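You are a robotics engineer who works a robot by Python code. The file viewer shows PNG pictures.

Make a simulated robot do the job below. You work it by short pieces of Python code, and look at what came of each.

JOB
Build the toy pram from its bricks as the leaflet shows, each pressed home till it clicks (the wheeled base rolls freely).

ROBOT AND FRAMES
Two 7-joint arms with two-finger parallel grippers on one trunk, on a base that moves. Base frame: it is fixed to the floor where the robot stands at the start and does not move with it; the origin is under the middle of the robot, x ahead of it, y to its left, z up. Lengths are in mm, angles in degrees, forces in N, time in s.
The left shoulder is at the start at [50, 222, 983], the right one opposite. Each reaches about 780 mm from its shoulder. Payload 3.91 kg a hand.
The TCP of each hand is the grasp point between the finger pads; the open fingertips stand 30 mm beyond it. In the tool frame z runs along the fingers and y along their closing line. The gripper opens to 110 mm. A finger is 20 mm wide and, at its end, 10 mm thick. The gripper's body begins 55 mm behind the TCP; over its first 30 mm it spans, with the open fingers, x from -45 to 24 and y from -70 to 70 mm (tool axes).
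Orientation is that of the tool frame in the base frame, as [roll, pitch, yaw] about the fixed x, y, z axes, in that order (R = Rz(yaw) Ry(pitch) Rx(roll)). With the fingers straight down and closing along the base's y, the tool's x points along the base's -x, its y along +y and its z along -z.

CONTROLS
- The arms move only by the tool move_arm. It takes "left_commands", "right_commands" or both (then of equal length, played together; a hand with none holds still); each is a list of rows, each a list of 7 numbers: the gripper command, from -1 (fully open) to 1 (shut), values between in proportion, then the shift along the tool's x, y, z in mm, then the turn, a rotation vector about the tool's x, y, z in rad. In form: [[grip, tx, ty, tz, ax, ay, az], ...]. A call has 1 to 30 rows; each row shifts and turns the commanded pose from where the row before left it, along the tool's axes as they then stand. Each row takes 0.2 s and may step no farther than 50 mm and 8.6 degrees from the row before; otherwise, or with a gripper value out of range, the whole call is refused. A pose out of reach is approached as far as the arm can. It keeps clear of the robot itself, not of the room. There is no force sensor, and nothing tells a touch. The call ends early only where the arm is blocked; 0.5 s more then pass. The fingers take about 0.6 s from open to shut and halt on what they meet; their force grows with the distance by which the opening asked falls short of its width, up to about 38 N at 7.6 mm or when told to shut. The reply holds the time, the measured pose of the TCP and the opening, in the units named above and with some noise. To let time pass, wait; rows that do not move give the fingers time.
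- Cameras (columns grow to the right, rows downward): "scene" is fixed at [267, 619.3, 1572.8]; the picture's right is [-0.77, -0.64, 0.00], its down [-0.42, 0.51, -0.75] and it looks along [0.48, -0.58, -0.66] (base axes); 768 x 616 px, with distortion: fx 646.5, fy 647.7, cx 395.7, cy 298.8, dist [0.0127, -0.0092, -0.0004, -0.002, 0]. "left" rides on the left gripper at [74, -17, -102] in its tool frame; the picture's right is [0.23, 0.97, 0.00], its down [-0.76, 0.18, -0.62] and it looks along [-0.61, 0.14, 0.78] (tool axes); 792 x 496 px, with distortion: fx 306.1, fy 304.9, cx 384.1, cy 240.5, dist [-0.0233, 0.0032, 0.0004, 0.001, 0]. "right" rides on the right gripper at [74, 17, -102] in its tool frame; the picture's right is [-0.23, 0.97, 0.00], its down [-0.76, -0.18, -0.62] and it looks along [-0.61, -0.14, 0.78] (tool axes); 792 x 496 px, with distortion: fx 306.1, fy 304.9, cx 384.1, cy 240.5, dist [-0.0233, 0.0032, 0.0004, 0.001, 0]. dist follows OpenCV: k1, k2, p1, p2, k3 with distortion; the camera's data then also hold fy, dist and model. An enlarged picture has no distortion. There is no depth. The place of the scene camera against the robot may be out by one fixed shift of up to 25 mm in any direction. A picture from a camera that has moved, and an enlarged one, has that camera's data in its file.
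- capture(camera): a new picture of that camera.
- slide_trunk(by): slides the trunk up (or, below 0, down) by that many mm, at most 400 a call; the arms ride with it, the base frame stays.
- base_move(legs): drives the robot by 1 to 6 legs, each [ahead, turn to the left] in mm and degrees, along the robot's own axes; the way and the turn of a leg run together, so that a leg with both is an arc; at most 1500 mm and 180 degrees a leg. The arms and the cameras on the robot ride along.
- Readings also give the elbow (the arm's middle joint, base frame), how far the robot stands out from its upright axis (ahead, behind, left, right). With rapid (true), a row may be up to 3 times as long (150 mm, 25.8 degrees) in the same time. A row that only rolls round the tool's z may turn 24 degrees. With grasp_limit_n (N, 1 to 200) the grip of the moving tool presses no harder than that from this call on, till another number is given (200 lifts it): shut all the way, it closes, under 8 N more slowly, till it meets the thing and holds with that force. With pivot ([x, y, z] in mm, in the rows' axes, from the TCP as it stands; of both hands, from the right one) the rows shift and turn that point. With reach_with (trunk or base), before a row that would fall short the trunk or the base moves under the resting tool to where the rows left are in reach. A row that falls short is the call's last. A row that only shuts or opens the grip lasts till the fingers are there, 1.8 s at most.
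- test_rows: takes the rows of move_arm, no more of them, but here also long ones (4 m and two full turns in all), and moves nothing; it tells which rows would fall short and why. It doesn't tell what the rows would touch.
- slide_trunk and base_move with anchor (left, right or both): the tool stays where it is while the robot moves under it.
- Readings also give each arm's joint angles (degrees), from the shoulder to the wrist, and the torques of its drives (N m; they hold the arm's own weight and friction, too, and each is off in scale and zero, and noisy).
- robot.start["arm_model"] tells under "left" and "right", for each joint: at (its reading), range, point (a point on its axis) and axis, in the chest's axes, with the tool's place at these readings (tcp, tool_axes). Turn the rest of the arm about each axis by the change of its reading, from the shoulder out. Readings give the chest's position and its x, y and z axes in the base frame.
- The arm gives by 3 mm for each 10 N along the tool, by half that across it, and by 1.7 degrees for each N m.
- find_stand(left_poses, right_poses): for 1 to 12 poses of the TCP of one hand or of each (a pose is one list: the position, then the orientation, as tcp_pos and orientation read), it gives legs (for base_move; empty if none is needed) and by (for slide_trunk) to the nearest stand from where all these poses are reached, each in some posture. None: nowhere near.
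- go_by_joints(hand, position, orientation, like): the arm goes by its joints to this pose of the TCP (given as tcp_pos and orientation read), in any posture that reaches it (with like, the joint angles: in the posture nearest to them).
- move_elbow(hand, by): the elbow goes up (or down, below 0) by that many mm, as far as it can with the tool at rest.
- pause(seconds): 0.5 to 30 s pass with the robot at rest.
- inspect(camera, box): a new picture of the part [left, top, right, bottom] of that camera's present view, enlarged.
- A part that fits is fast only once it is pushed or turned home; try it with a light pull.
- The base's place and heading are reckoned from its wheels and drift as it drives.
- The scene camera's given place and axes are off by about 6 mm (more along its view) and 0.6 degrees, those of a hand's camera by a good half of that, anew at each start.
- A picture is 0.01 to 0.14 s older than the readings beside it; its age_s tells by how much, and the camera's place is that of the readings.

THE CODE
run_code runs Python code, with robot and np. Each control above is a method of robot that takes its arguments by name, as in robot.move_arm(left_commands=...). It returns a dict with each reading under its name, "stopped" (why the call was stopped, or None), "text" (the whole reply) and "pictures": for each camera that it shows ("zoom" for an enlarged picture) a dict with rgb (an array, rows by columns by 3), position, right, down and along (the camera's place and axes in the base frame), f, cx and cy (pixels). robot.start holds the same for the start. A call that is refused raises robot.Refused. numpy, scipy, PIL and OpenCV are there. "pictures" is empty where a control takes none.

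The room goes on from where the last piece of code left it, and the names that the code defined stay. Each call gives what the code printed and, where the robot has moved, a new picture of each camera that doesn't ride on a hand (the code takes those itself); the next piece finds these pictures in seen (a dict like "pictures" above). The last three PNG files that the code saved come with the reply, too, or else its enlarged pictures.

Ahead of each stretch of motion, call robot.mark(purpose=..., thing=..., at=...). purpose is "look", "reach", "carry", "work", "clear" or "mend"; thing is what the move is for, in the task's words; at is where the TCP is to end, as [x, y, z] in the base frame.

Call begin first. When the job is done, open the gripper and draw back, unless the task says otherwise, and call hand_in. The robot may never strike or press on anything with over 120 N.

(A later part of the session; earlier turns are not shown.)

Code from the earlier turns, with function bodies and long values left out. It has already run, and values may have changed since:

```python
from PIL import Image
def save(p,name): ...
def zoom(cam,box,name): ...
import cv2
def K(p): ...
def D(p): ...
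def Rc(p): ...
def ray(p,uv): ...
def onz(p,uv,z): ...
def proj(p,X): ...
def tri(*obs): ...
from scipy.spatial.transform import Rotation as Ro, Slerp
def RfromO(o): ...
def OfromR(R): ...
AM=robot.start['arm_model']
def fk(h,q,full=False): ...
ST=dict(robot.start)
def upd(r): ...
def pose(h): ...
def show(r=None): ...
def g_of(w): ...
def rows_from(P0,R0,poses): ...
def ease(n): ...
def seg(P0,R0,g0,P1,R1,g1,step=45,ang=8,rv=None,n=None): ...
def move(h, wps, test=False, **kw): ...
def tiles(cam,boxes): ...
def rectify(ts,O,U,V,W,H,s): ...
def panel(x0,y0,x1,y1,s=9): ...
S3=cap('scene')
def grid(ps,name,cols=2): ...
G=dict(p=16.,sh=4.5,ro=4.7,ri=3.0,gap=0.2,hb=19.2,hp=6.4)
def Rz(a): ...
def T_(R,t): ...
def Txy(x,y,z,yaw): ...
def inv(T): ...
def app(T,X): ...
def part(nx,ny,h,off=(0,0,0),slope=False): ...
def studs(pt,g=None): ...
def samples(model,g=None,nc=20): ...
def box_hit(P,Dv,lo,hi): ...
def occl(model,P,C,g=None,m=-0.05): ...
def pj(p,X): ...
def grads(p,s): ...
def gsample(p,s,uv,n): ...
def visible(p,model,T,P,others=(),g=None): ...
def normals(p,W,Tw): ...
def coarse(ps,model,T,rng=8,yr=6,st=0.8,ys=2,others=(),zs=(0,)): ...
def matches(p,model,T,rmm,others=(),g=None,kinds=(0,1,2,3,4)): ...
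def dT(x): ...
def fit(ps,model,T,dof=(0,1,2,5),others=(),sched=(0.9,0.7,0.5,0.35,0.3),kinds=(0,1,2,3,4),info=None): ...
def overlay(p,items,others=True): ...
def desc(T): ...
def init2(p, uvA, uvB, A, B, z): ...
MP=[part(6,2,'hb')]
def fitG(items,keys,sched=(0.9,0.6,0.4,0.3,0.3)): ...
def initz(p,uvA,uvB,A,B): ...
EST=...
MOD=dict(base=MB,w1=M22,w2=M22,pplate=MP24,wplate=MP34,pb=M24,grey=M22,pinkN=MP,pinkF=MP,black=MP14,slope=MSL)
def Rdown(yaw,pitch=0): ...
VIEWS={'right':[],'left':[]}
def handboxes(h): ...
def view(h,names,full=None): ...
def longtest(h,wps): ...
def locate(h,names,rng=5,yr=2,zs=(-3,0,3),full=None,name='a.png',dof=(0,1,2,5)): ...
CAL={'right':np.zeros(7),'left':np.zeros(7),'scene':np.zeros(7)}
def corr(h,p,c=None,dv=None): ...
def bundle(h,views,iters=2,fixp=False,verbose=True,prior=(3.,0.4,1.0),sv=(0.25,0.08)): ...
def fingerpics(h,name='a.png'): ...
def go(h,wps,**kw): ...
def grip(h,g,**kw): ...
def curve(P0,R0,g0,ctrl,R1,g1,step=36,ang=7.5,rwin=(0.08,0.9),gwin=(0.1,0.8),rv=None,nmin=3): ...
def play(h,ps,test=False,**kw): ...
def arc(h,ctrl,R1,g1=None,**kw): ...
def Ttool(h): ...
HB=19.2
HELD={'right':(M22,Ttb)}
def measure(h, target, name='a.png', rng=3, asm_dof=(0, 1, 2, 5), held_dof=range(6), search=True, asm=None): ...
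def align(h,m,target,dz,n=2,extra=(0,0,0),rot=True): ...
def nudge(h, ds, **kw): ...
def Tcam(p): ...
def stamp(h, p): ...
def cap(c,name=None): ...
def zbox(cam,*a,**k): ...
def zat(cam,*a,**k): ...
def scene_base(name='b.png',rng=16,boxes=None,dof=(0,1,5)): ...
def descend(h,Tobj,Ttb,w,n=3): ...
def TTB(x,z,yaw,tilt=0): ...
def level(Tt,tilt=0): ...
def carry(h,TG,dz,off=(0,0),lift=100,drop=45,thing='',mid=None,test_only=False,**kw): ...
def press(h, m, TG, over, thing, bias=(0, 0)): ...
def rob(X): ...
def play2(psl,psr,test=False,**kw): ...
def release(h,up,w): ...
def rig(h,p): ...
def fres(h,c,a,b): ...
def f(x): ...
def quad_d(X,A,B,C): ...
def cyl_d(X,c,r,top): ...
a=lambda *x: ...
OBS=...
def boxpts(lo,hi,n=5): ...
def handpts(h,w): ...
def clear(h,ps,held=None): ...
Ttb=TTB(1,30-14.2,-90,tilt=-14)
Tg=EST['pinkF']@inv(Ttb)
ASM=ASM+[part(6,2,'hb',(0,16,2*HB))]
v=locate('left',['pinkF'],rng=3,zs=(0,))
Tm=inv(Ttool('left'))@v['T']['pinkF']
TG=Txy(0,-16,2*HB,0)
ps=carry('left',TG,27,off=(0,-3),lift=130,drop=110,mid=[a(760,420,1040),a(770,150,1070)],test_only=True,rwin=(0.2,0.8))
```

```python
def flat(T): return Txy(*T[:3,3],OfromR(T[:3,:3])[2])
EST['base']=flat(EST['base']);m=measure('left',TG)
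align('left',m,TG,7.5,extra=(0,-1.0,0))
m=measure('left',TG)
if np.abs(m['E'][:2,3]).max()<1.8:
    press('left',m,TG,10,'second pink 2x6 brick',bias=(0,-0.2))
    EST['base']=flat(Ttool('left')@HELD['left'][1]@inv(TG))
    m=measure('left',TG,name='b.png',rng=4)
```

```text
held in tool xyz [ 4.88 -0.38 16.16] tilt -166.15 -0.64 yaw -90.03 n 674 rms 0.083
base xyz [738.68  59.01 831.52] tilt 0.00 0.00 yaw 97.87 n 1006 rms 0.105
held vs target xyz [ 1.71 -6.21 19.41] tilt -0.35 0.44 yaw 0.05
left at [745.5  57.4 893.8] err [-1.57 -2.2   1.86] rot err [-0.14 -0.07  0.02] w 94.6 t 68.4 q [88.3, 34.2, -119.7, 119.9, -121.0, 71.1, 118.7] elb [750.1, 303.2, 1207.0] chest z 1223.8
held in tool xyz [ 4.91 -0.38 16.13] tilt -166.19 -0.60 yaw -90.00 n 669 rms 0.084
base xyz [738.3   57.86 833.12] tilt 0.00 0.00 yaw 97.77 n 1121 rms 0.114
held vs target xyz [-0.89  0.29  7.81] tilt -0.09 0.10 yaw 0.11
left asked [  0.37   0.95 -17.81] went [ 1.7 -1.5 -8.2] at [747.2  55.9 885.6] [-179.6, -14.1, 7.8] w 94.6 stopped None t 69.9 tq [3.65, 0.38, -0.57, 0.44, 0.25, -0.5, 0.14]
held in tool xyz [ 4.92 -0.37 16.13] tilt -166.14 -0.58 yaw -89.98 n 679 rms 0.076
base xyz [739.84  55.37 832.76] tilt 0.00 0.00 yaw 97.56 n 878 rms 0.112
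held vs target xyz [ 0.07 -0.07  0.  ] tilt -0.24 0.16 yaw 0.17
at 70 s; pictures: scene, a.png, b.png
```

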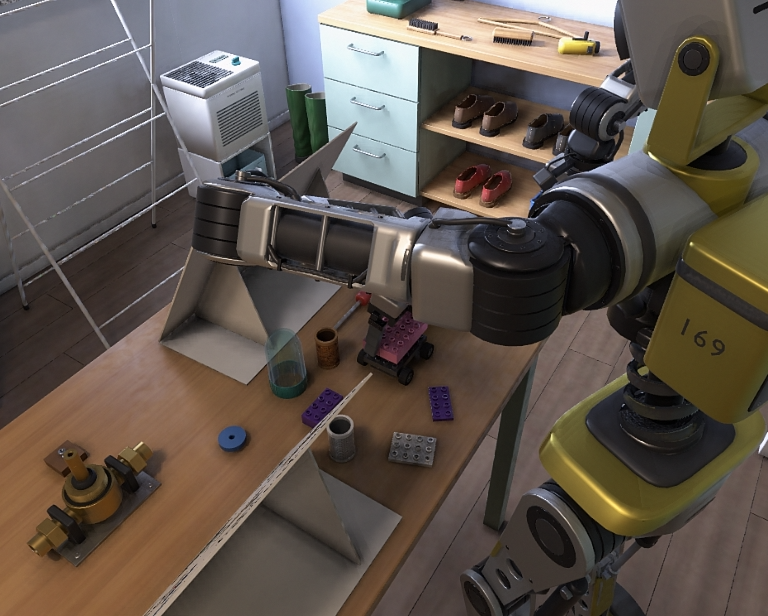

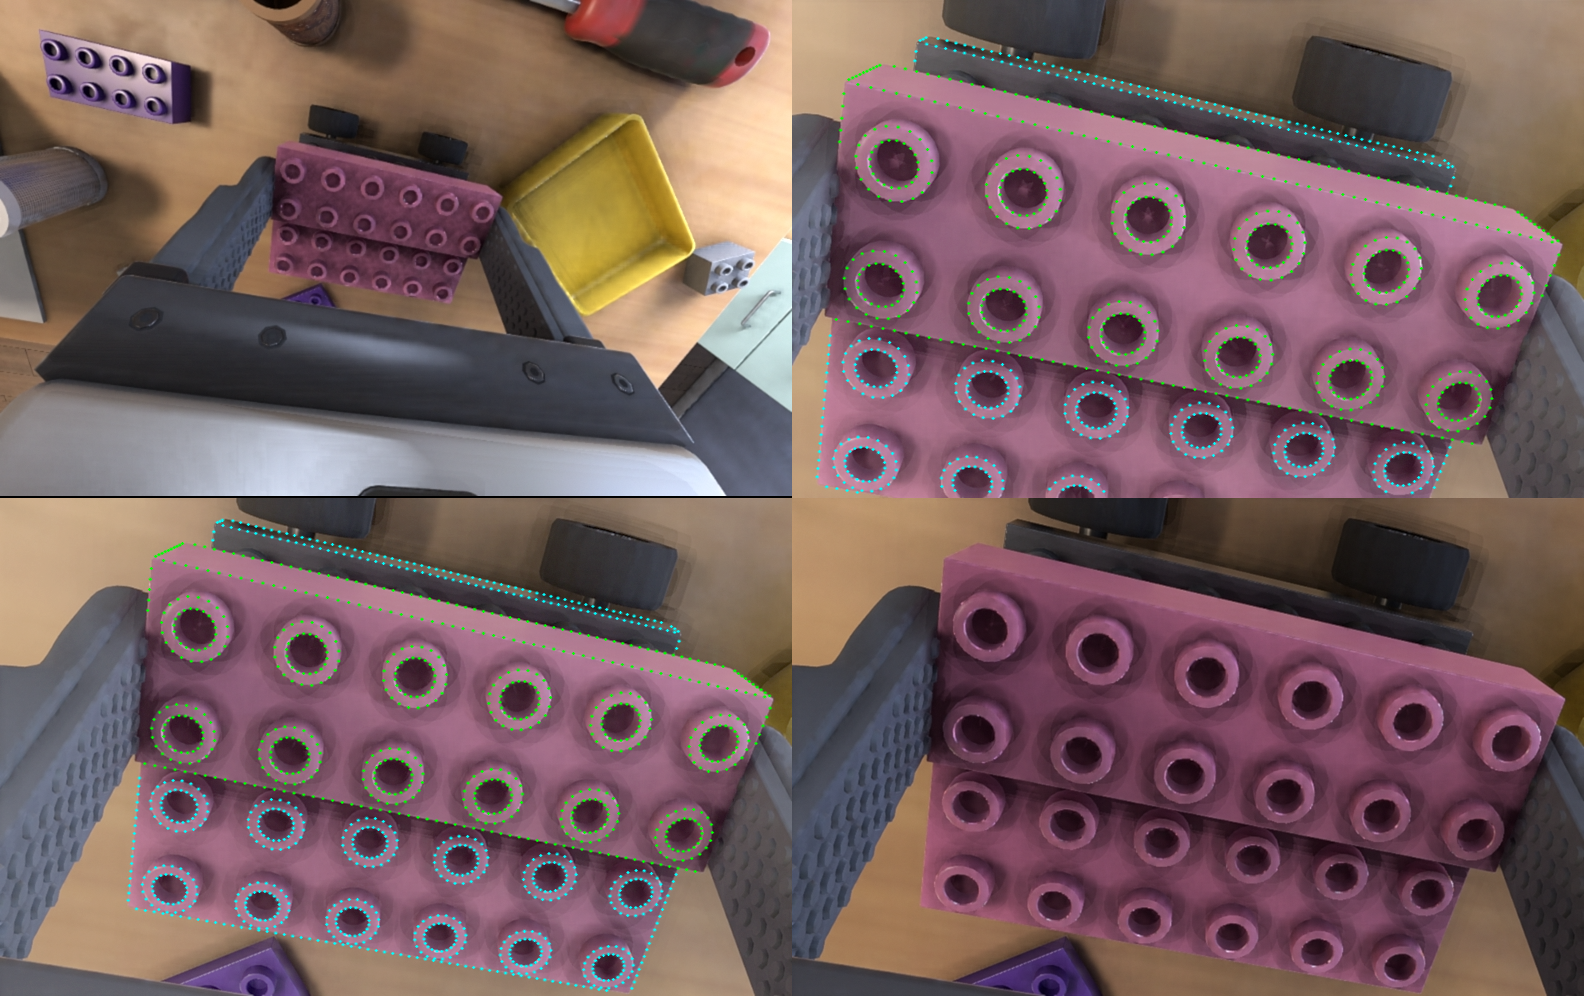

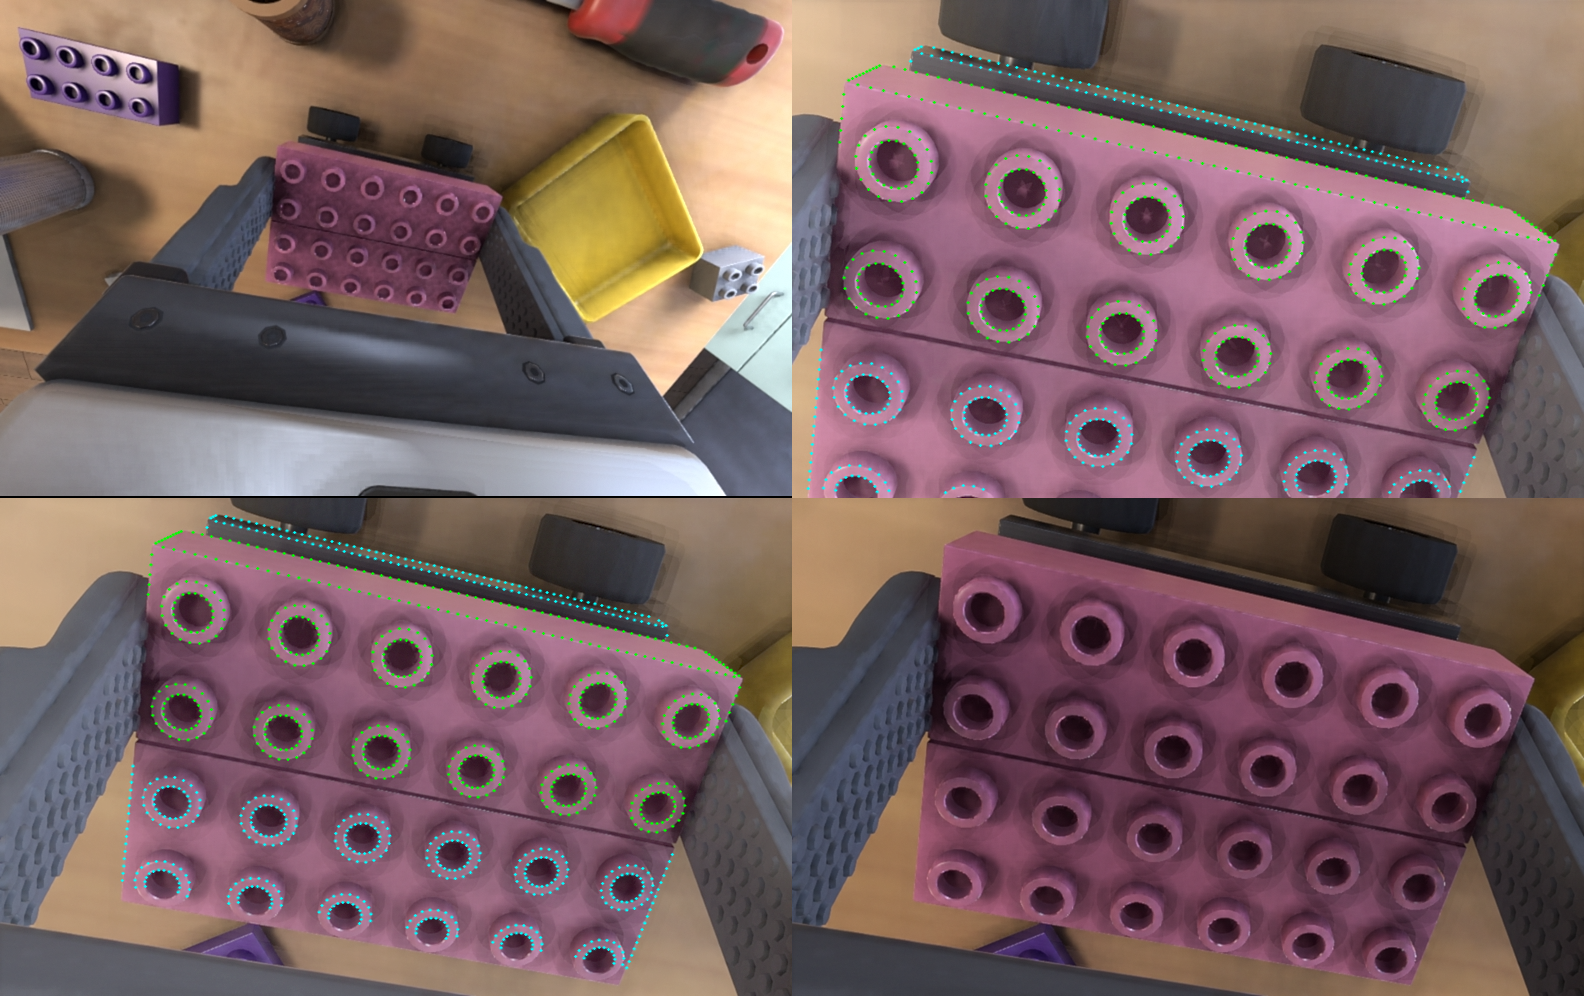

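```python
ASM=ASM+[part(6,2,'hb',(0,-16,2*HB))];MOD['base']=ASM
LV=[corr('left',vv['full']) for vv in VIEWS['left']]
print(len(LV),[p['position'].round(0) for p in LV])
def draw(p,curves,k=2):
    im=cv2.resize(p['rgb'],None,fx=k,fy=k)
    for C in curves:
        C=np.array(C,float);ok=((C-p['position'])@Rc(p)[2])>20
        if ok.sum()>1: cv2.polylines(im,[np.clip((proj(p,C[ok])+0.5)*k,-3000,3000).astype(np.int32)],False,(0,255,0),1,cv2.LINE_AA)
    return im
an=np.linspace(0,2*np.pi,40)
circ=lambda c,r,z:np.c_[c[0]+r*np.cos(an),c[1]+r*np.sin(an),np.full(40,z)]
lin=lambda A,B:np.linspace(A,B,12)
curves=[circ((829,209),28,800),circ((829,209),26,890),circ((829,209),18,908),circ((829,209),2,916),circ((679,246),18,800),circ((679,246),18,856),
  lin((590,272,1055),(741,295,800)),lin((590,272,1055),(537,695,1055)),lin((927,258,1057),(1078,286,800)),lin((1005,-160,1057),(1153,-128,800))]
Image.fromarray(draw(LV[2],curves)).save('a.png');Image.fromarray(draw(LV[1],curves)).save('b.png');Image.fromarray(draw(LV[0],curves)).save('c.png')
```

```text
7 [array([ 643.,  252., 1460.]), array([ 881.,  268., 1316.]), array([ 979.,  373., 1125.]), array([1001.,  345.,  969.]), array([1003.,  349.,  928.]), array([1050.,  395.,  986.]), array([1052.,  388.,  946.])]
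at 70 s; pictures: a.png, b.png, c.png
```

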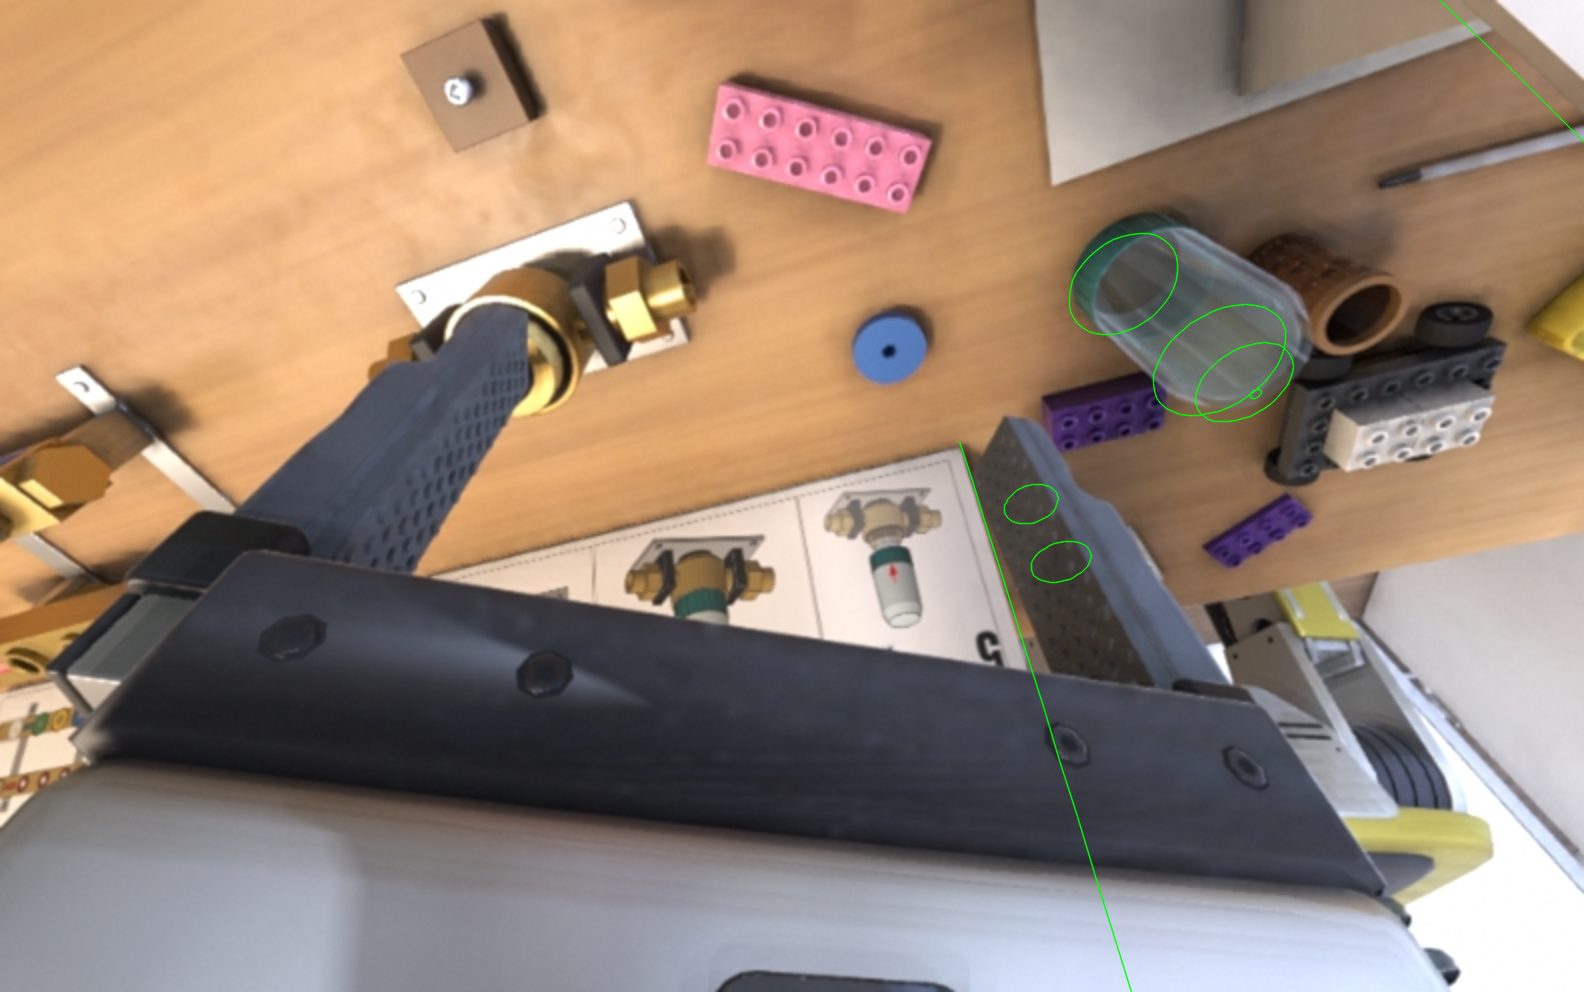

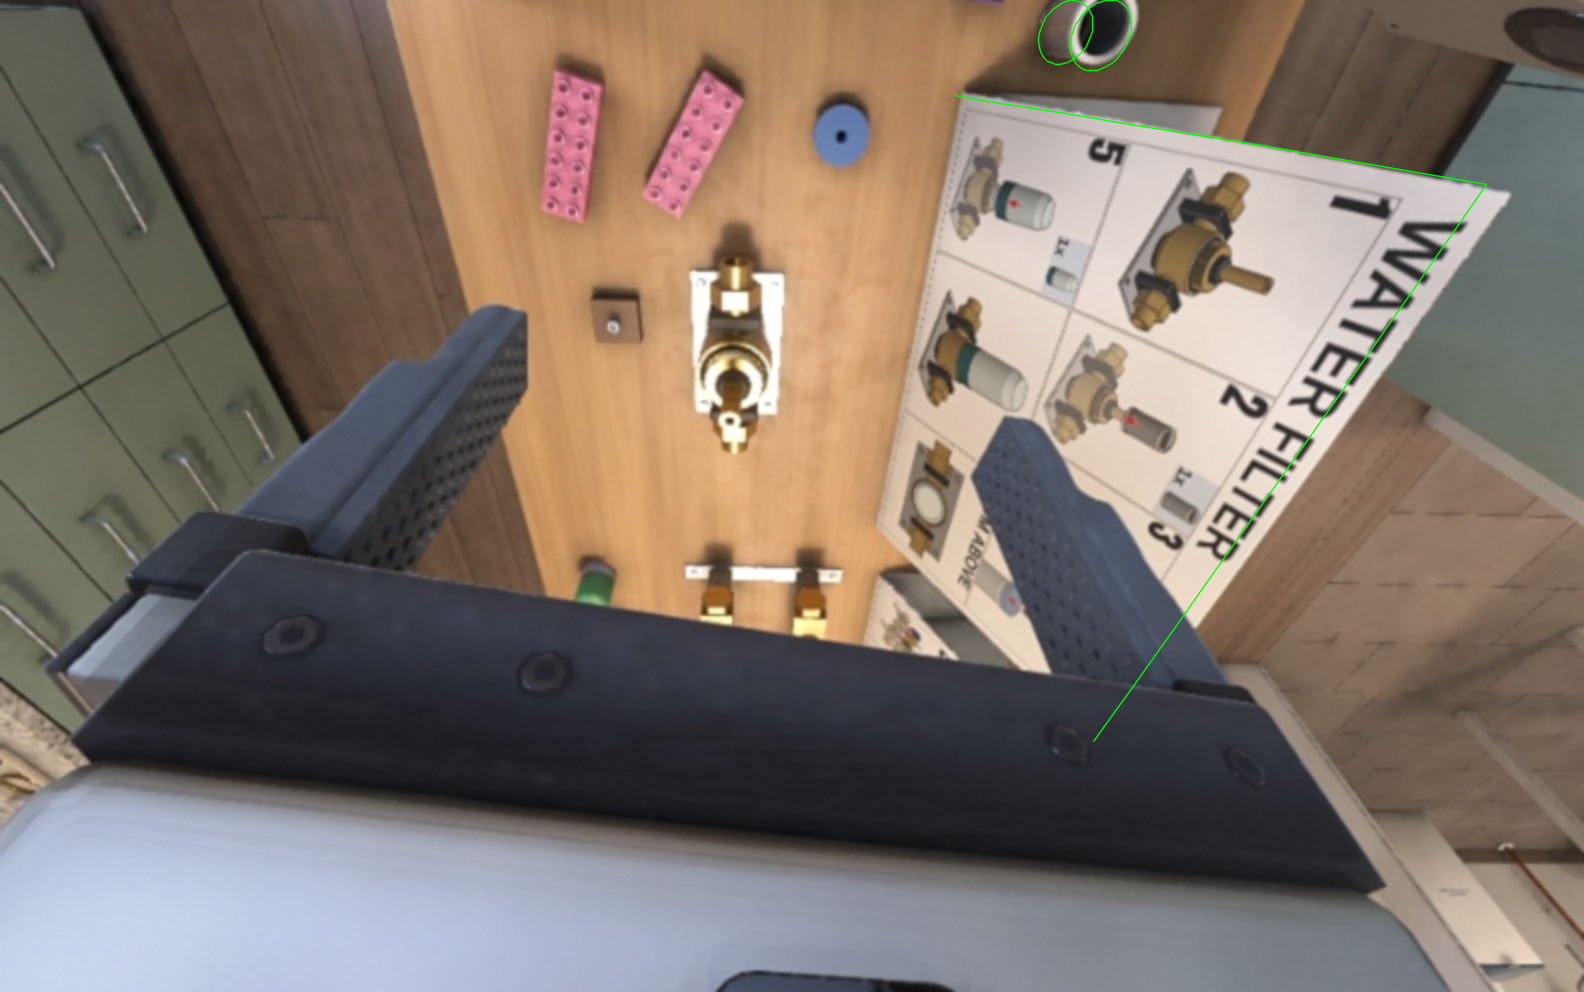

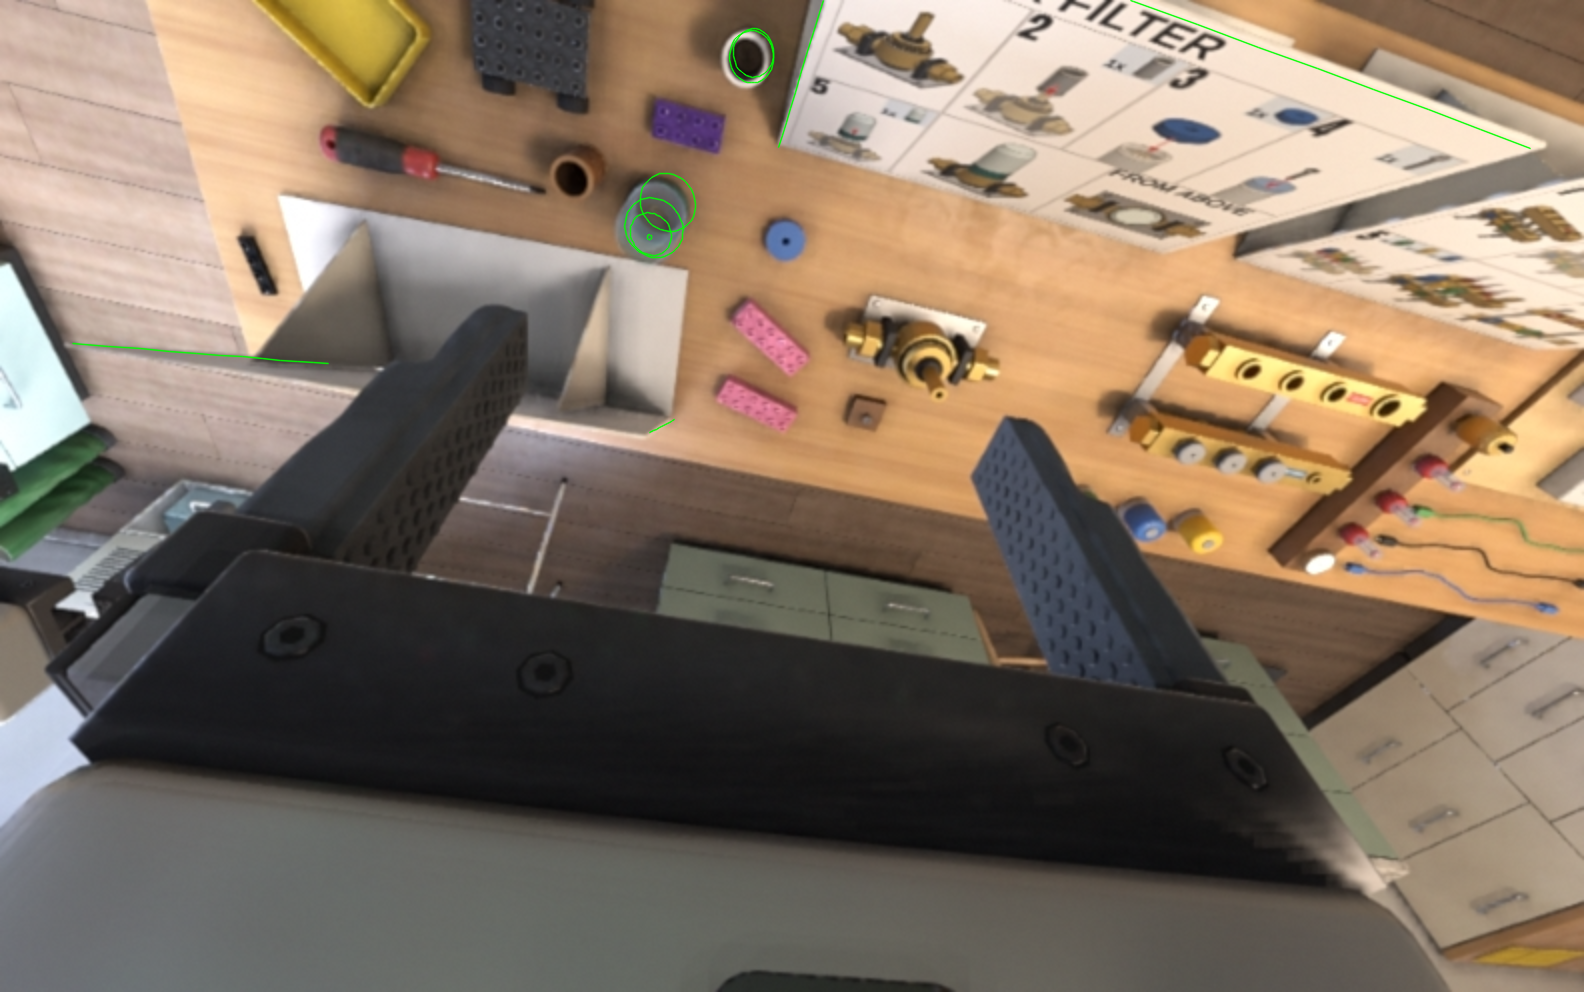

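```python
OBS['dome']=lambda X:np.maximum(cyl_d(X,a(835,203),14,902)-16,0)
OBS['st2']=lambda X:quad_d(X,a(587,273,1060),a(533,695,1060),a(739,294,800))
OBS['cup']=lambda X:cyl_d(X,a(680,244),20,860)
OBS['gusset']=lambda X:np.minimum(quad_d(X,a(968,-98,800),a(1130,-68,800),a(968,-98,900)),quad_d(X,a(1000,-92,900),a(1070,-80,900),a(1000,-92,1010)))
def chestT(hd=None):
    return T_(Rz(ST['robot x, y, heading'][2] if hd is None else hd),ST['chest position'])
def simik(h,q,P,R,Tc,j3=None,steps=25):
    q=np.array(q,float);P0,R0=fk(h,q);Pc=app(inv(Tc),P);Rcq=Tc[:3,:3].T@R
    rv=Ro.from_matrix(Rcq@R0.T).as_rotvec();rg=np.array(AM[h]['range'])
    for s in list(np.linspace(0,1,steps+1)[1:])+[1,1,1]:
        Pg=P0+(Pc-P0)*s;Rg=Ro.from_rotvec(rv*s).as_matrix()@R0
        for it in range(2):
            p,r=fk(h,q);e=np.r_[Pg-p,Ro.from_matrix(Rg@r.T).as_rotvec()*300];J=np.zeros((6,7))
            for i in range(7):
                dq=q.copy();dq[i]+=0.1;p2,r2=fk(h,dq);J[:,i]=np.r_[p2-p,Ro.from_matrix(r2@r.T).as_rotvec()*300]/0.1
            Jp=J.T@np.linalg.inv(J@J.T+0.02*np.eye(6));z=np.zeros(7);z[2]=0.3*((j3 or -120)-q[2])
            q=q+Jp@e+(np.eye(7)-Jp@J)@z
    p,r,pts=fk(h,q,True);pts=app(Tc,pts);return q,np.linalg.norm(p-Pc),pts
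def armclear(pts):
    out={}
    X=np.vstack([np.linspace(pts[1],pts[3],12),np.linspace(pts[3],pts[5],12)]);r=np.r_[np.full(10,58),np.full(4,70),np.full(8,46),np.full(2,55)]
    return {k:int((OBS[k](X)-r).min()) for k in('st1','st2')}
def tippose(tip,yaw,pitch):
    R=Rdown(yaw,pitch);return np.array(tip,float)-R[:,2]*30,R
for hd in(-15.4,0,8):
    Tc=chestT(hd);print('heading',hd)
    q=ST['left_joint angles']
    for n,tp in [('wait',((800,300,990),7,-14)),('purple',((752,205,807),7,-14)),('up',((760,180,960),-30,-14)),('hold',((736,83,878),-82,-14))]:
        q,e,pts=simik('left',q,*tippose(*tp),Tc);print('  L',n,q.round(0),round(e,1),'elb',pts[3].round(0),armclear(pts))
    q=ST['right_joint angles']
    for n,tp in [('via',((640,100,900),20,0)),('wplate',((603,177,801),-60,0)),('place',((740,48,871),-82,0)),('grey',((779,-213,809),-54,28)),('greyplace',((745,18,880),-82,28)),('via',((800,-200,900),-20,0)),('black',((1051,-190,804),19,-45)),('set',((670,-100,804),19,-45)),('via',((670,-100,850),-20,0)),('regrip',((670,-100,804),-71,20)),('blackplace',((747,0,893),-82,20))]:
        q,e,pts=simik('right',q,*tippose(*tp),Tc);print('  R',n,q.round(0),round(e,1),'elb',pts[3].round(0),armclear(pts))
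```

```text
heading -15.4
  L wait [ 114.   91. -119.  128. -106.   79.   61.] 0.0 elb [ 555.  508. 1226.] {'st1': 179, 'st2': 94}
  L purple [  74.   63. -120.  122. -140.   60.  101.] 0.0 elb [ 666.  437. 1180.] {'st1': 179, 'st2': 44}
  L up [ 104.   75. -119.  136. -110.   67.   50.] 0.0 elb [ 627.  473. 1244.] {'st1': 192, 'st2': 118}
  L hold [  90.   53. -120.  123. -111.   51.    9.] 0.0 elb [ 708.  394. 1219.] {'st1': 164, 'st2': 106}
  R via [  99.  -22. -117.   91.  -81.   59.   74.] 0.0 elb [ 636. -150. 1264.] {'st1': 262, 'st2': 135}
  R wplate [  74.  -37. -125.   69.  -93.   62.  155.] 0.0 elb [ 605.  -77. 1158.] {'st1': 280, 'st2': 43}
  R place [  90.  -15. -119.   75.  -82.   62.  154.] 0.0 elb [ 642. -190. 1222.] {'st1': 169, 'st2': 216}
  R grey [  77.   16. -119.   47.  -49.   71.   57.] 0.0 elb [ 598. -342. 1153.] {'st1': 166, 'st2': 502}
  R greyplace [  91.    6. -122.   85.  -60.   38.  127.] 0.0 elb [ 629. -294. 1223.] {'st1': 173, 'st2': 338}
  R via [  96.   20. -121.   82.  -79.   63.   63.] 0.0 elb [ 598. -360. 1249.] {'st1': 163, 'st2': 466}
  R black [ 57. -25. -69. -31. -43.  37. -88.] 170.3 elb [ 598. -126. 1092.] {'st1': 227, 'st2': 330}
  R set [   6.  -66. -120. -104.   11.   58. -113.] 0.0 elb [ 420.   64. 1123.] {'st1': 427, 'st2': 204}
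  R via [  37.  -73. -120.  -92.  -74.   69.  -14.] 0.0 elb [ 455.   66. 1167.] {'st1': 263, 'st2': 197}
  R regrip [  37.  -55. -119.  -82.  -53.   88.   29.] 0.0 elb [ 495.   18. 1099.] {'st1': 255, 'st2': 204}
  R blackplace [  51.  -64. -120.  -72.  -59.   89.   60.] 0.0 elb [ 497.   40. 1149.] {'st1': 176, 'st2': 195}
heading 0
  L wait [ 110.   61. -120.  116.  -99.   68.   62.] 0.0 elb [ 557.  499. 1276.] {'st1': 179, 'st2': 139}
  L purple [  79.   42. -120.  111. -131.   59.   94.] 0.0 elb [ 632.  433. 1175.] {'st1': 182, 'st2': 37}
  L up [ 105.   48. -119.  123. -102.   59.   47.] 0.0 elb [ 612.  457. 1275.] {'st1': 192, 'st2': 120}
  L hold [  92.   31. -120.  110.  -99.   48.   -1.] 0.0 elb [ 670.  383. 1229.] {'st1': 165, 'st2': 104}
  R via [  99.   -7. -118.  103.  -88.   60.   88.] 0.0 elb [ 697. -144. 1264.] {'st1': 262, 'st2': 135}
  R wplate [  77.  -22. -122.   80.  -99.   62.  169.] 0.0 elb [ 665.  -69. 1159.] {'st1': 261, 'st2': 43}
  R place [  92.    4. -119.   91.  -88.   61.  168.] 0.0 elb [ 704. -202. 1231.] {'st1': 169, 'st2': 216}
  R grey [  79.   43. -119.   71.  -54.   61.   65.] 0.0 elb [ 628. -390. 1176.] {'st1': 166, 'st2': 475}
  R greyplace [  91.   27. -121.  101.  -78.   35.  145.] 0.0 elb [ 678. -318. 1222.] {'st1': 173, 'st2': 338}
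  R via [  97.   45. -121.   99.  -89.   64.   73.] 0.0 elb [ 629. -395. 1247.] {'st1': 163, 'st2': 466}
  R black [  68.   21. -112.   36.  -66.   11.  -14.] 0.1 elb [ 667. -288. 1118.] {'st1': 104, 'st2': 468}
  R set [  51.   47. -121.  127.  -21.  -69.  -78.] 0.0 elb [ 565. -406. 1087.] {'st1': 425, 'st2': 384}
  R via [  84.   36. -118.  121.   68.  -66.  -70.] 0.0 elb [ 654. -360. 1195.] {'st1': 263, 'st2': 327}
  R regrip [  77.   46. -120.  111.   80.  -43.  -44.] 0.0 elb [ 617. -400. 1169.] {'st1': 255, 'st2': 399}
  R blackplace [  93.   27. -119.  103.   96.  -44.  -28.] 0.0 elb [ 679. -318. 1234.] {'st1': 176, 'st2': 333}
heading 8
  L wait [ 109.   47. -120.  108.  -95.   64.   60.] 0.0 elb [ 549.  484. 1291.] {'st1': 179, 'st2': 153}
  L purple [  80.   31. -120.  104. -126.   57.   89.] 0.0 elb [ 610.  425. 1176.] {'st1': 182, 'st2': 31}
  L up [ 105.   36. -119.  115.  -97.   56.   43.] 0.0 elb [ 594.  444. 1287.] {'st1': 192, 'st2': 120}
  L hold [  92.   20. -120.  103.  -92.   47.   -8.] 0.0 elb [ 646.  374. 1232.] {'st1': 165, 'st2': 98}
  R via [  98.    1. -118.  109.  -92.   61.   95.] 0.0 elb [ 728. -136. 1261.] {'st1': 261, 'st2': 135}
  R wplate [  77.  -15. -121.   87. -102.   62.  176.] 0.0 elb [ 695.  -60. 1158.] {'st1': 233, 'st2': 43}
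  R place [  92.   14. -120.   99.  -93.   61.  175.] 0.0 elb [ 734. -204. 1232.] {'st1': 169, 'st2': 216}
  R grey [  78.   56. -119.   80.  -56.   58.   67.] 0.0 elb [ 641. -401. 1185.] {'st1': 166, 'st2': 457}
  R greyplace [  89.   39. -121.  109.  -87.   35.  153.] 0.0 elb [ 700. -328. 1217.] {'st1': 173, 'st2': 338}
  R via [  97.   58. -120.  107.  -94.   65.   77.] 0.0 elb [ 639. -407. 1241.] {'st1': 163, 'st2': 457}
  R black [  74.   35. -124.   52. -118.    4.   48.] 0.0 elb [ 696. -309. 1148.] {'st1': 104, 'st2': 457}
  R set [  46.   53. -121.  129. -206.   73.  106.] 0.0 elb [ 597. -398. 1090.] {'st1': 397, 'st2': 384}
  R via [  82.   47. -119.  127. -117.   67.  115.] 0.0 elb [ 676. -362. 1191.] {'st1': 263, 'st2': 327}
  R regrip [  74.   57. -120.  117. -107.   41.  141.] 0.0 elb [ 636. -403. 1173.] {'st1': 255, 'st2': 399}
  R blackplace [  92.   39. -119.  111.  -91.   45.  159.] 0.0 elb [ 701. -326. 1231.] {'st1': 176, 'st2': 333}
at 70 s; pictures: none, as the robot has not moved
```

```python
robot.mark(purpose='clear',thing='second pink 2x6 brick',at=[860.,65.,1030.])
release('left',9.0,110)
EST['base']=flat(Ttool('left')@HELD['left'][1]@inv(TG))
m=measure('left',TG,name='b.png',rng=4,asm=ASM[:-1])
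P0=pose('left')[0]
ps=arc('left',[P0+[0,0,120],[860,65,1030]],Rdown(-18,-14),g_of(90),rwin=(0.3,0.95),gwin=(0.3,0.9))
clear('left',ps)
C=np.r_[ST['chest position'][:2],0];sw=[(C+Rz(t)@(ps[-1][0]-C),Rz(t)@ps[-1][1],ps[-1][2]) for t in np.linspace(0,26,14)];clear('left',sw);print(sw[-1][0])
t=play('left',ps,test=True);print(t)
if 'every' in t[0]:
    play('left',ps)
    robot.mark(purpose='reach',thing='white 3x4 plate',at=[603.,177.,831.])
    upd(robot.base_move(legs=[[0,25.5]]));show()
    L6=cap('left','left.png')
```

```text
left released [746.2, 58.6, 884.4] 109.7 None
held in tool xyz [ 4.85  0.39 14.47] tilt -166.32 -0.53 yaw -90.03 n 697 rms 0.069
base xyz [738.4   57.26 833.14] tilt 0.00 0.00 yaw 97.62 n 823 rms 0.109
held vs target xyz [ 0.03 -0.07 -0.05] tilt -0.12 0.04 yaw 0.10
clearance {'st1': 65, 'dome': 74, 'brown': 49, 'tray': 51}
clearance {'st1': 65, 'dome': 80}
[ 791.1   281.25 1030.  ]
('every row is in reach', 8)
left at [ 863.4   65.5 1030.5] err [3.4 0.5 0.5] rot err [-0.15  0.16 -0.05] w 90.3 t 73.2 q [104.8, 43.4, -110.3, 106.3, -94.7, 70.3, 61.2] elb [733.0, 349.5, 1270.6] chest z 1221.3
left [795.7, 279.8, 1030.7] [179.9, -13.8, 7.6] w 90.3 q [104.8, 43.4, -110.2, 106.4, -94.7, 70.4, 61.4] elb [554.7, 477.5, 1274.7]
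right [663.4, -78.8, 998.5] [179.7, 0.0, 111.9] w 83.7 q [108.9, 46.7, -118.2, 138.7, -92.3, 70.8, -12.8] elb [685.6, -353.3, 1283.1]
t 75.2 base [355.6, 27.5, 9.8] chest [357.9, 24.3, 1221.3] stopped None
at 75 s; pictures: scene, b.png, left.png
```

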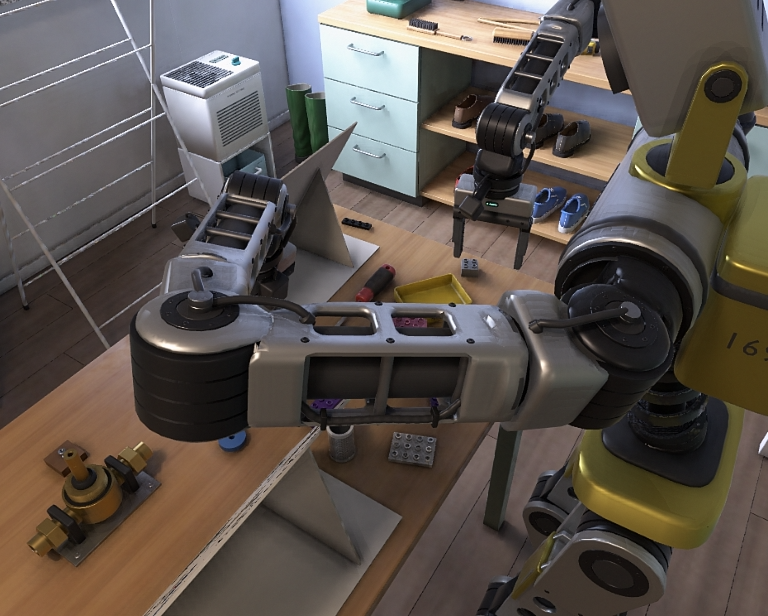

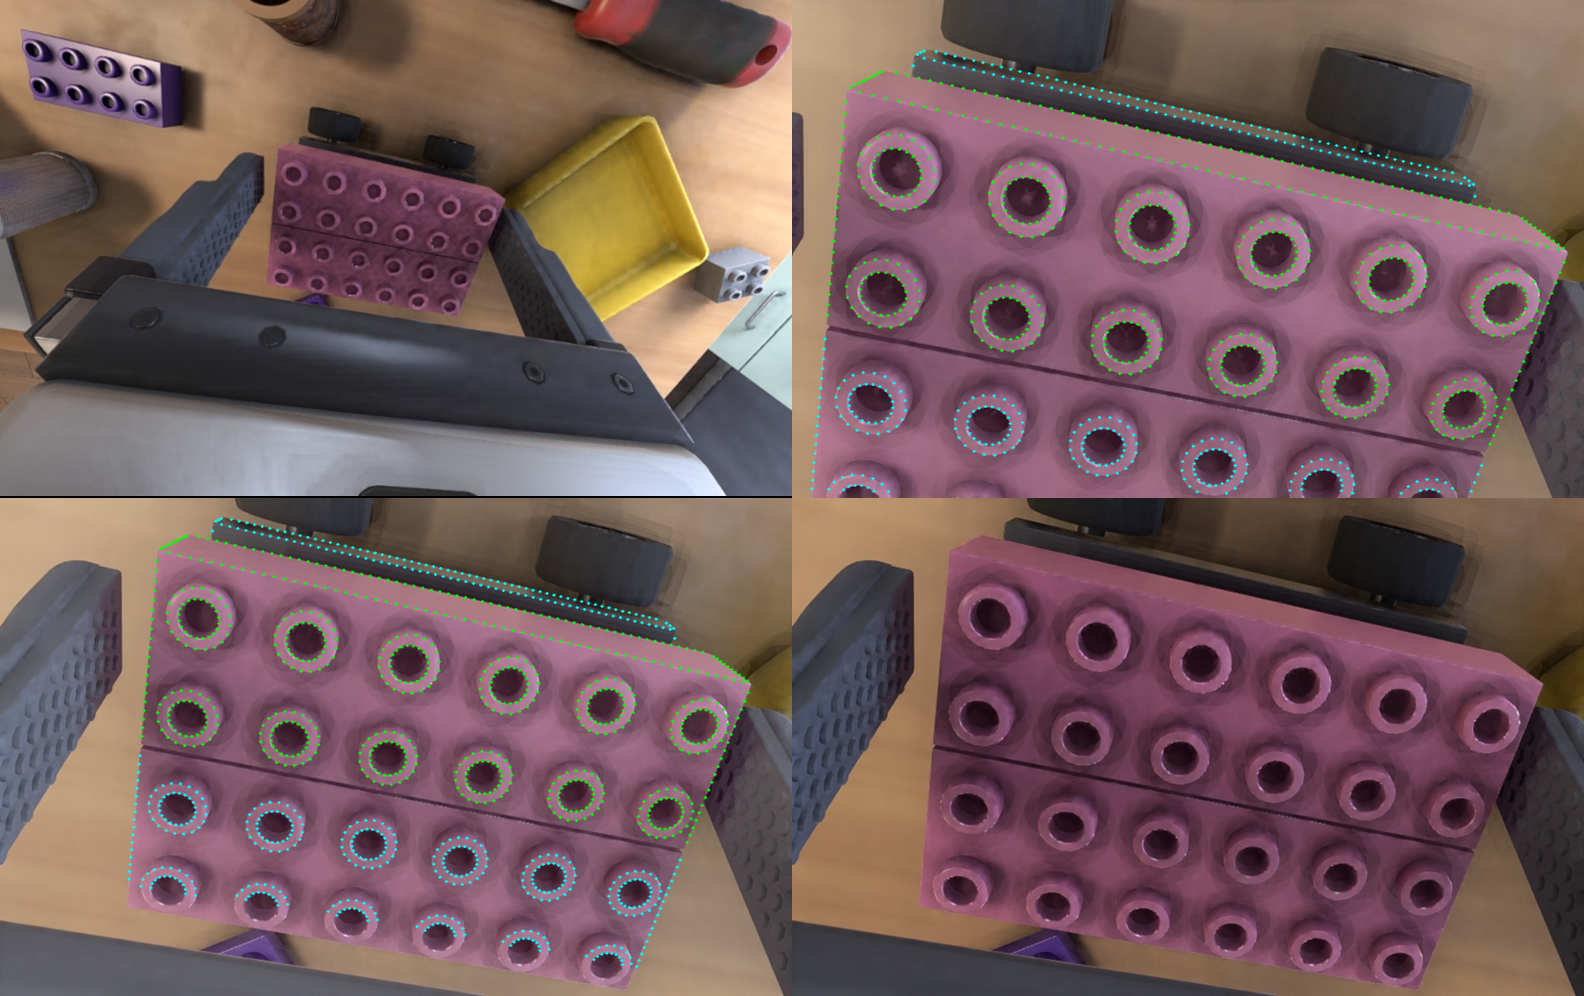

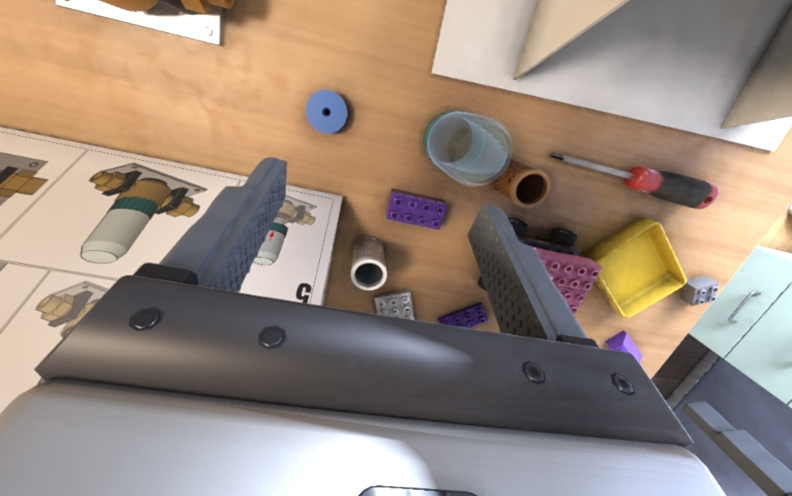

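```python
def pram_d(X):
    Q=app(inv(EST['base']),X);d=np.full(len(X),1e9)
    for pt in ASM+[dict(nx=6,ny=6.2,off=np.array([0,0,-2.]),h=30)]:
        h=G[pt['h']] if isinstance(pt['h'],str) else pt['h'];lo=pt['off']-[pt['nx']*8,pt['ny']*8,h];hi=pt['off']+[pt['nx']*8,pt['ny']*8,4.2]
        d=np.minimum(d,np.linalg.norm(np.maximum(np.maximum(lo-Q,Q-hi),0),axis=1))
    return d
OBS['pram']=pram_d
def otherhand(h):
    o='left' if h=='right' else 'right';return app(Ttool(o),handpts(o,ST[o+'_grip_width']))
from scipy.spatial import cKDTree
def clear2(h,ps,held=None):
    clear(h,ps,held);tr=cKDTree(otherhand(h))
    print('to other hand',int(min(tr.query(handpts(h,held[2] if held else (1-g)*55)@R.T+P)[0].min() for P,R,g in ps)))
Ttb=TTB(0,24.6,0);Tg=EST['wplate']@inv(Ttb);print(desc(Tg));Pt=Tg[:3,3]+[0,0,28]
ps=arc('right',[[620,-20,920],[606,130,890],Pt],Tg[:3,:3],g_of(82))
print(np.array([p[0] for p in ps]));clear2('right',ps+[(Tg[:3,3],Tg[:3,:3],g_of(80))])
t=play('right',ps+[(Tg[:3,3],Tg[:3,:3],g_of(80))],test=True);print(t)
```

```text
xyz [603.34 176.96 830.6 ] tilt 180.00 0.00 yaw 119.98
[[655.87 -67.22 984.83]
 [643.92 -42.34 962.79]
 [634.03 -14.11 943.98]
 [625.88  16.2  927.72]
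 [619.16  47.78 913.32]
 [613.65  80.12 900.15]
 [609.19 112.86 887.55]
 [605.72 145.54 874.52]
 [603.91 167.87 864.02]
 [603.34 176.96 858.6 ]]
clearance {'st2': 27, 'cup': 20, 'pram': 32}
to other hand 85
('every row is in reach', 11)
at 75 s; pictures: scene
```

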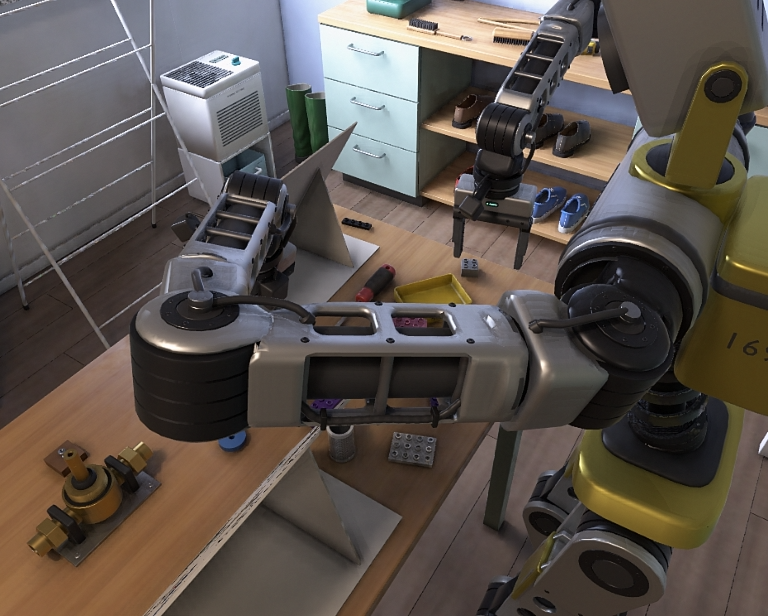

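```python
play('right',ps)
v=locate('right',['wplate']);v['cal']=CAL['right'].copy();print('in tool',desc(inv(Ttool('right'))@v['T']['wplate']))
save(cap('left'),'left.png')
```

```text
right at [602.2 175.2 862.8] err [-1.14 -1.76  4.2 ] rot err [0.07 0.27 0.02] w 82.5 t 77.7 q [80.8, -10.5, -115.6, 94.0, -101.5, 67.1, -1.1] elb [713.5, -66.1, 1167.1] chest z 1221.3
wplate xyz [604.27 179.36 807.85] tilt 0.00 0.00 yaw 120.12 n 657 rms 0.076
in tool xyz [ 2.38  4.07 54.95] tilt 179.80 -0.20 yaw -0.12
at 78 s; pictures: scene, a.png, left.png
```

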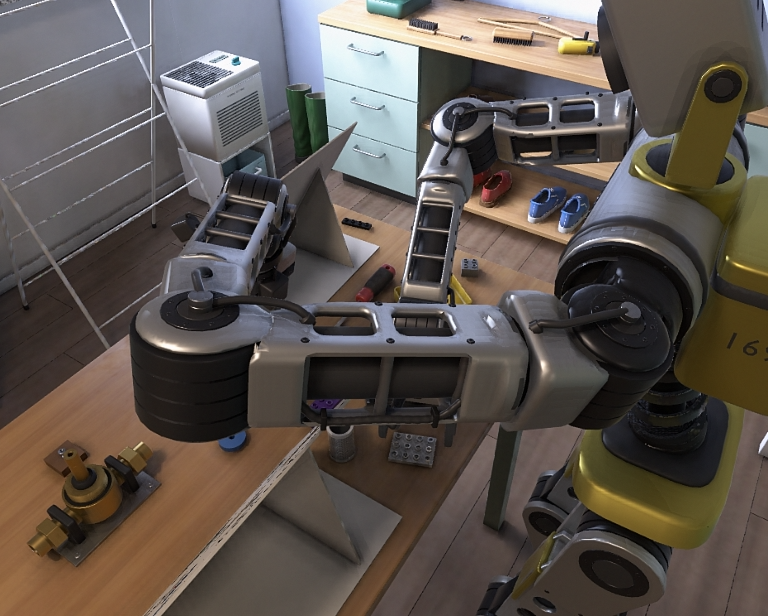

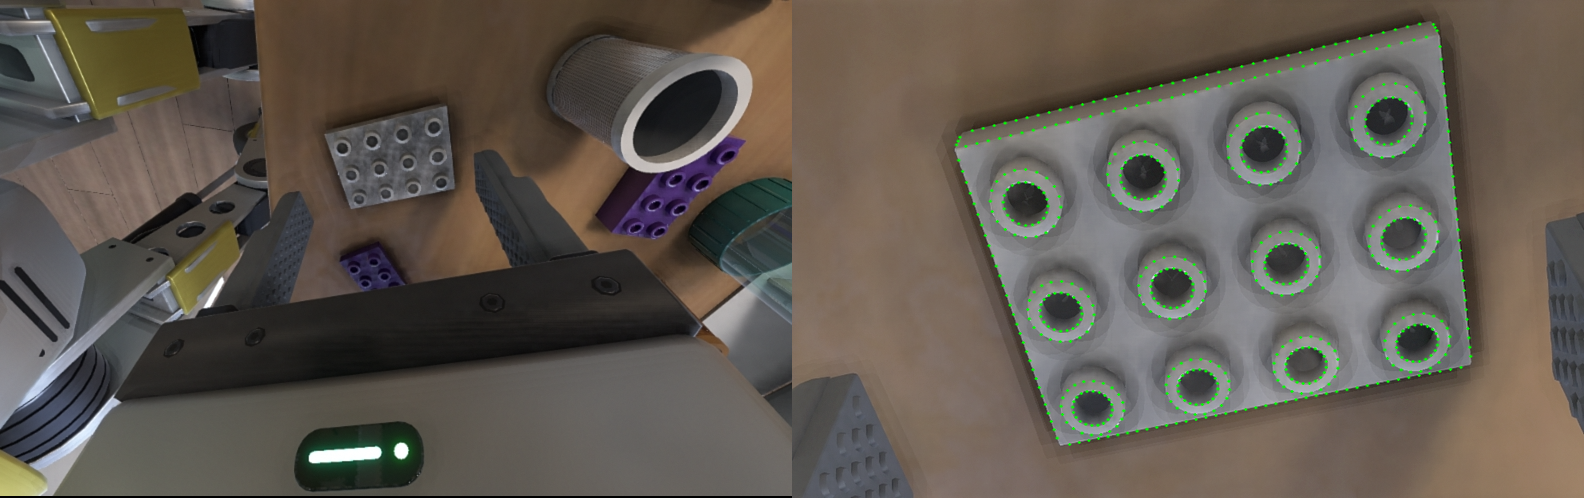

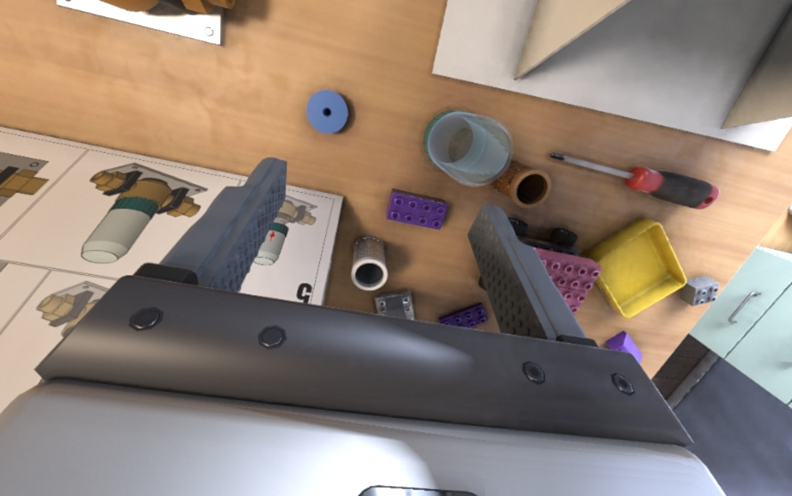

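```python
EST['wplate']=v['T']['wplate']
descend('right',v['T']['wplate'],Ttb,78)
v=locate('right',['wplate'],rng=3,zs=(-2,0,2));v['cal']=CAL['right'].copy();Tm=inv(Ttool('right'))@v['T']['wplate'];print('in tool',desc(Tm),ST['right_joint torques'])
pz=zat('scene',S3,[603,177,806]);save(pz,'b.png')
```

```text
right at [605.1 181.1 829.3] err [ 0.83  1.74 -3.15] rot err [ 0.05 -0.09 -0.12] w 77.9 t 78.6 q [76.8, -12.3, -118.5, 88.3, -103.6, 64.6, -3.0] elb [703.3, -59.1, 1145.6] chest z 1221.3
wplate xyz [603.9  178.88 805.53] tilt 0.00 0.00 yaw 120.17 n 651 rms 0.077
in tool xyz [-1.32 -2.2  23.77] tilt -179.90 0.00 yaw -0.17 [9.24, -1.17, 4.33, 1.58, 0.25, -0.09, 0.18]
at 79 s; pictures: scene, a.png, b.png
```

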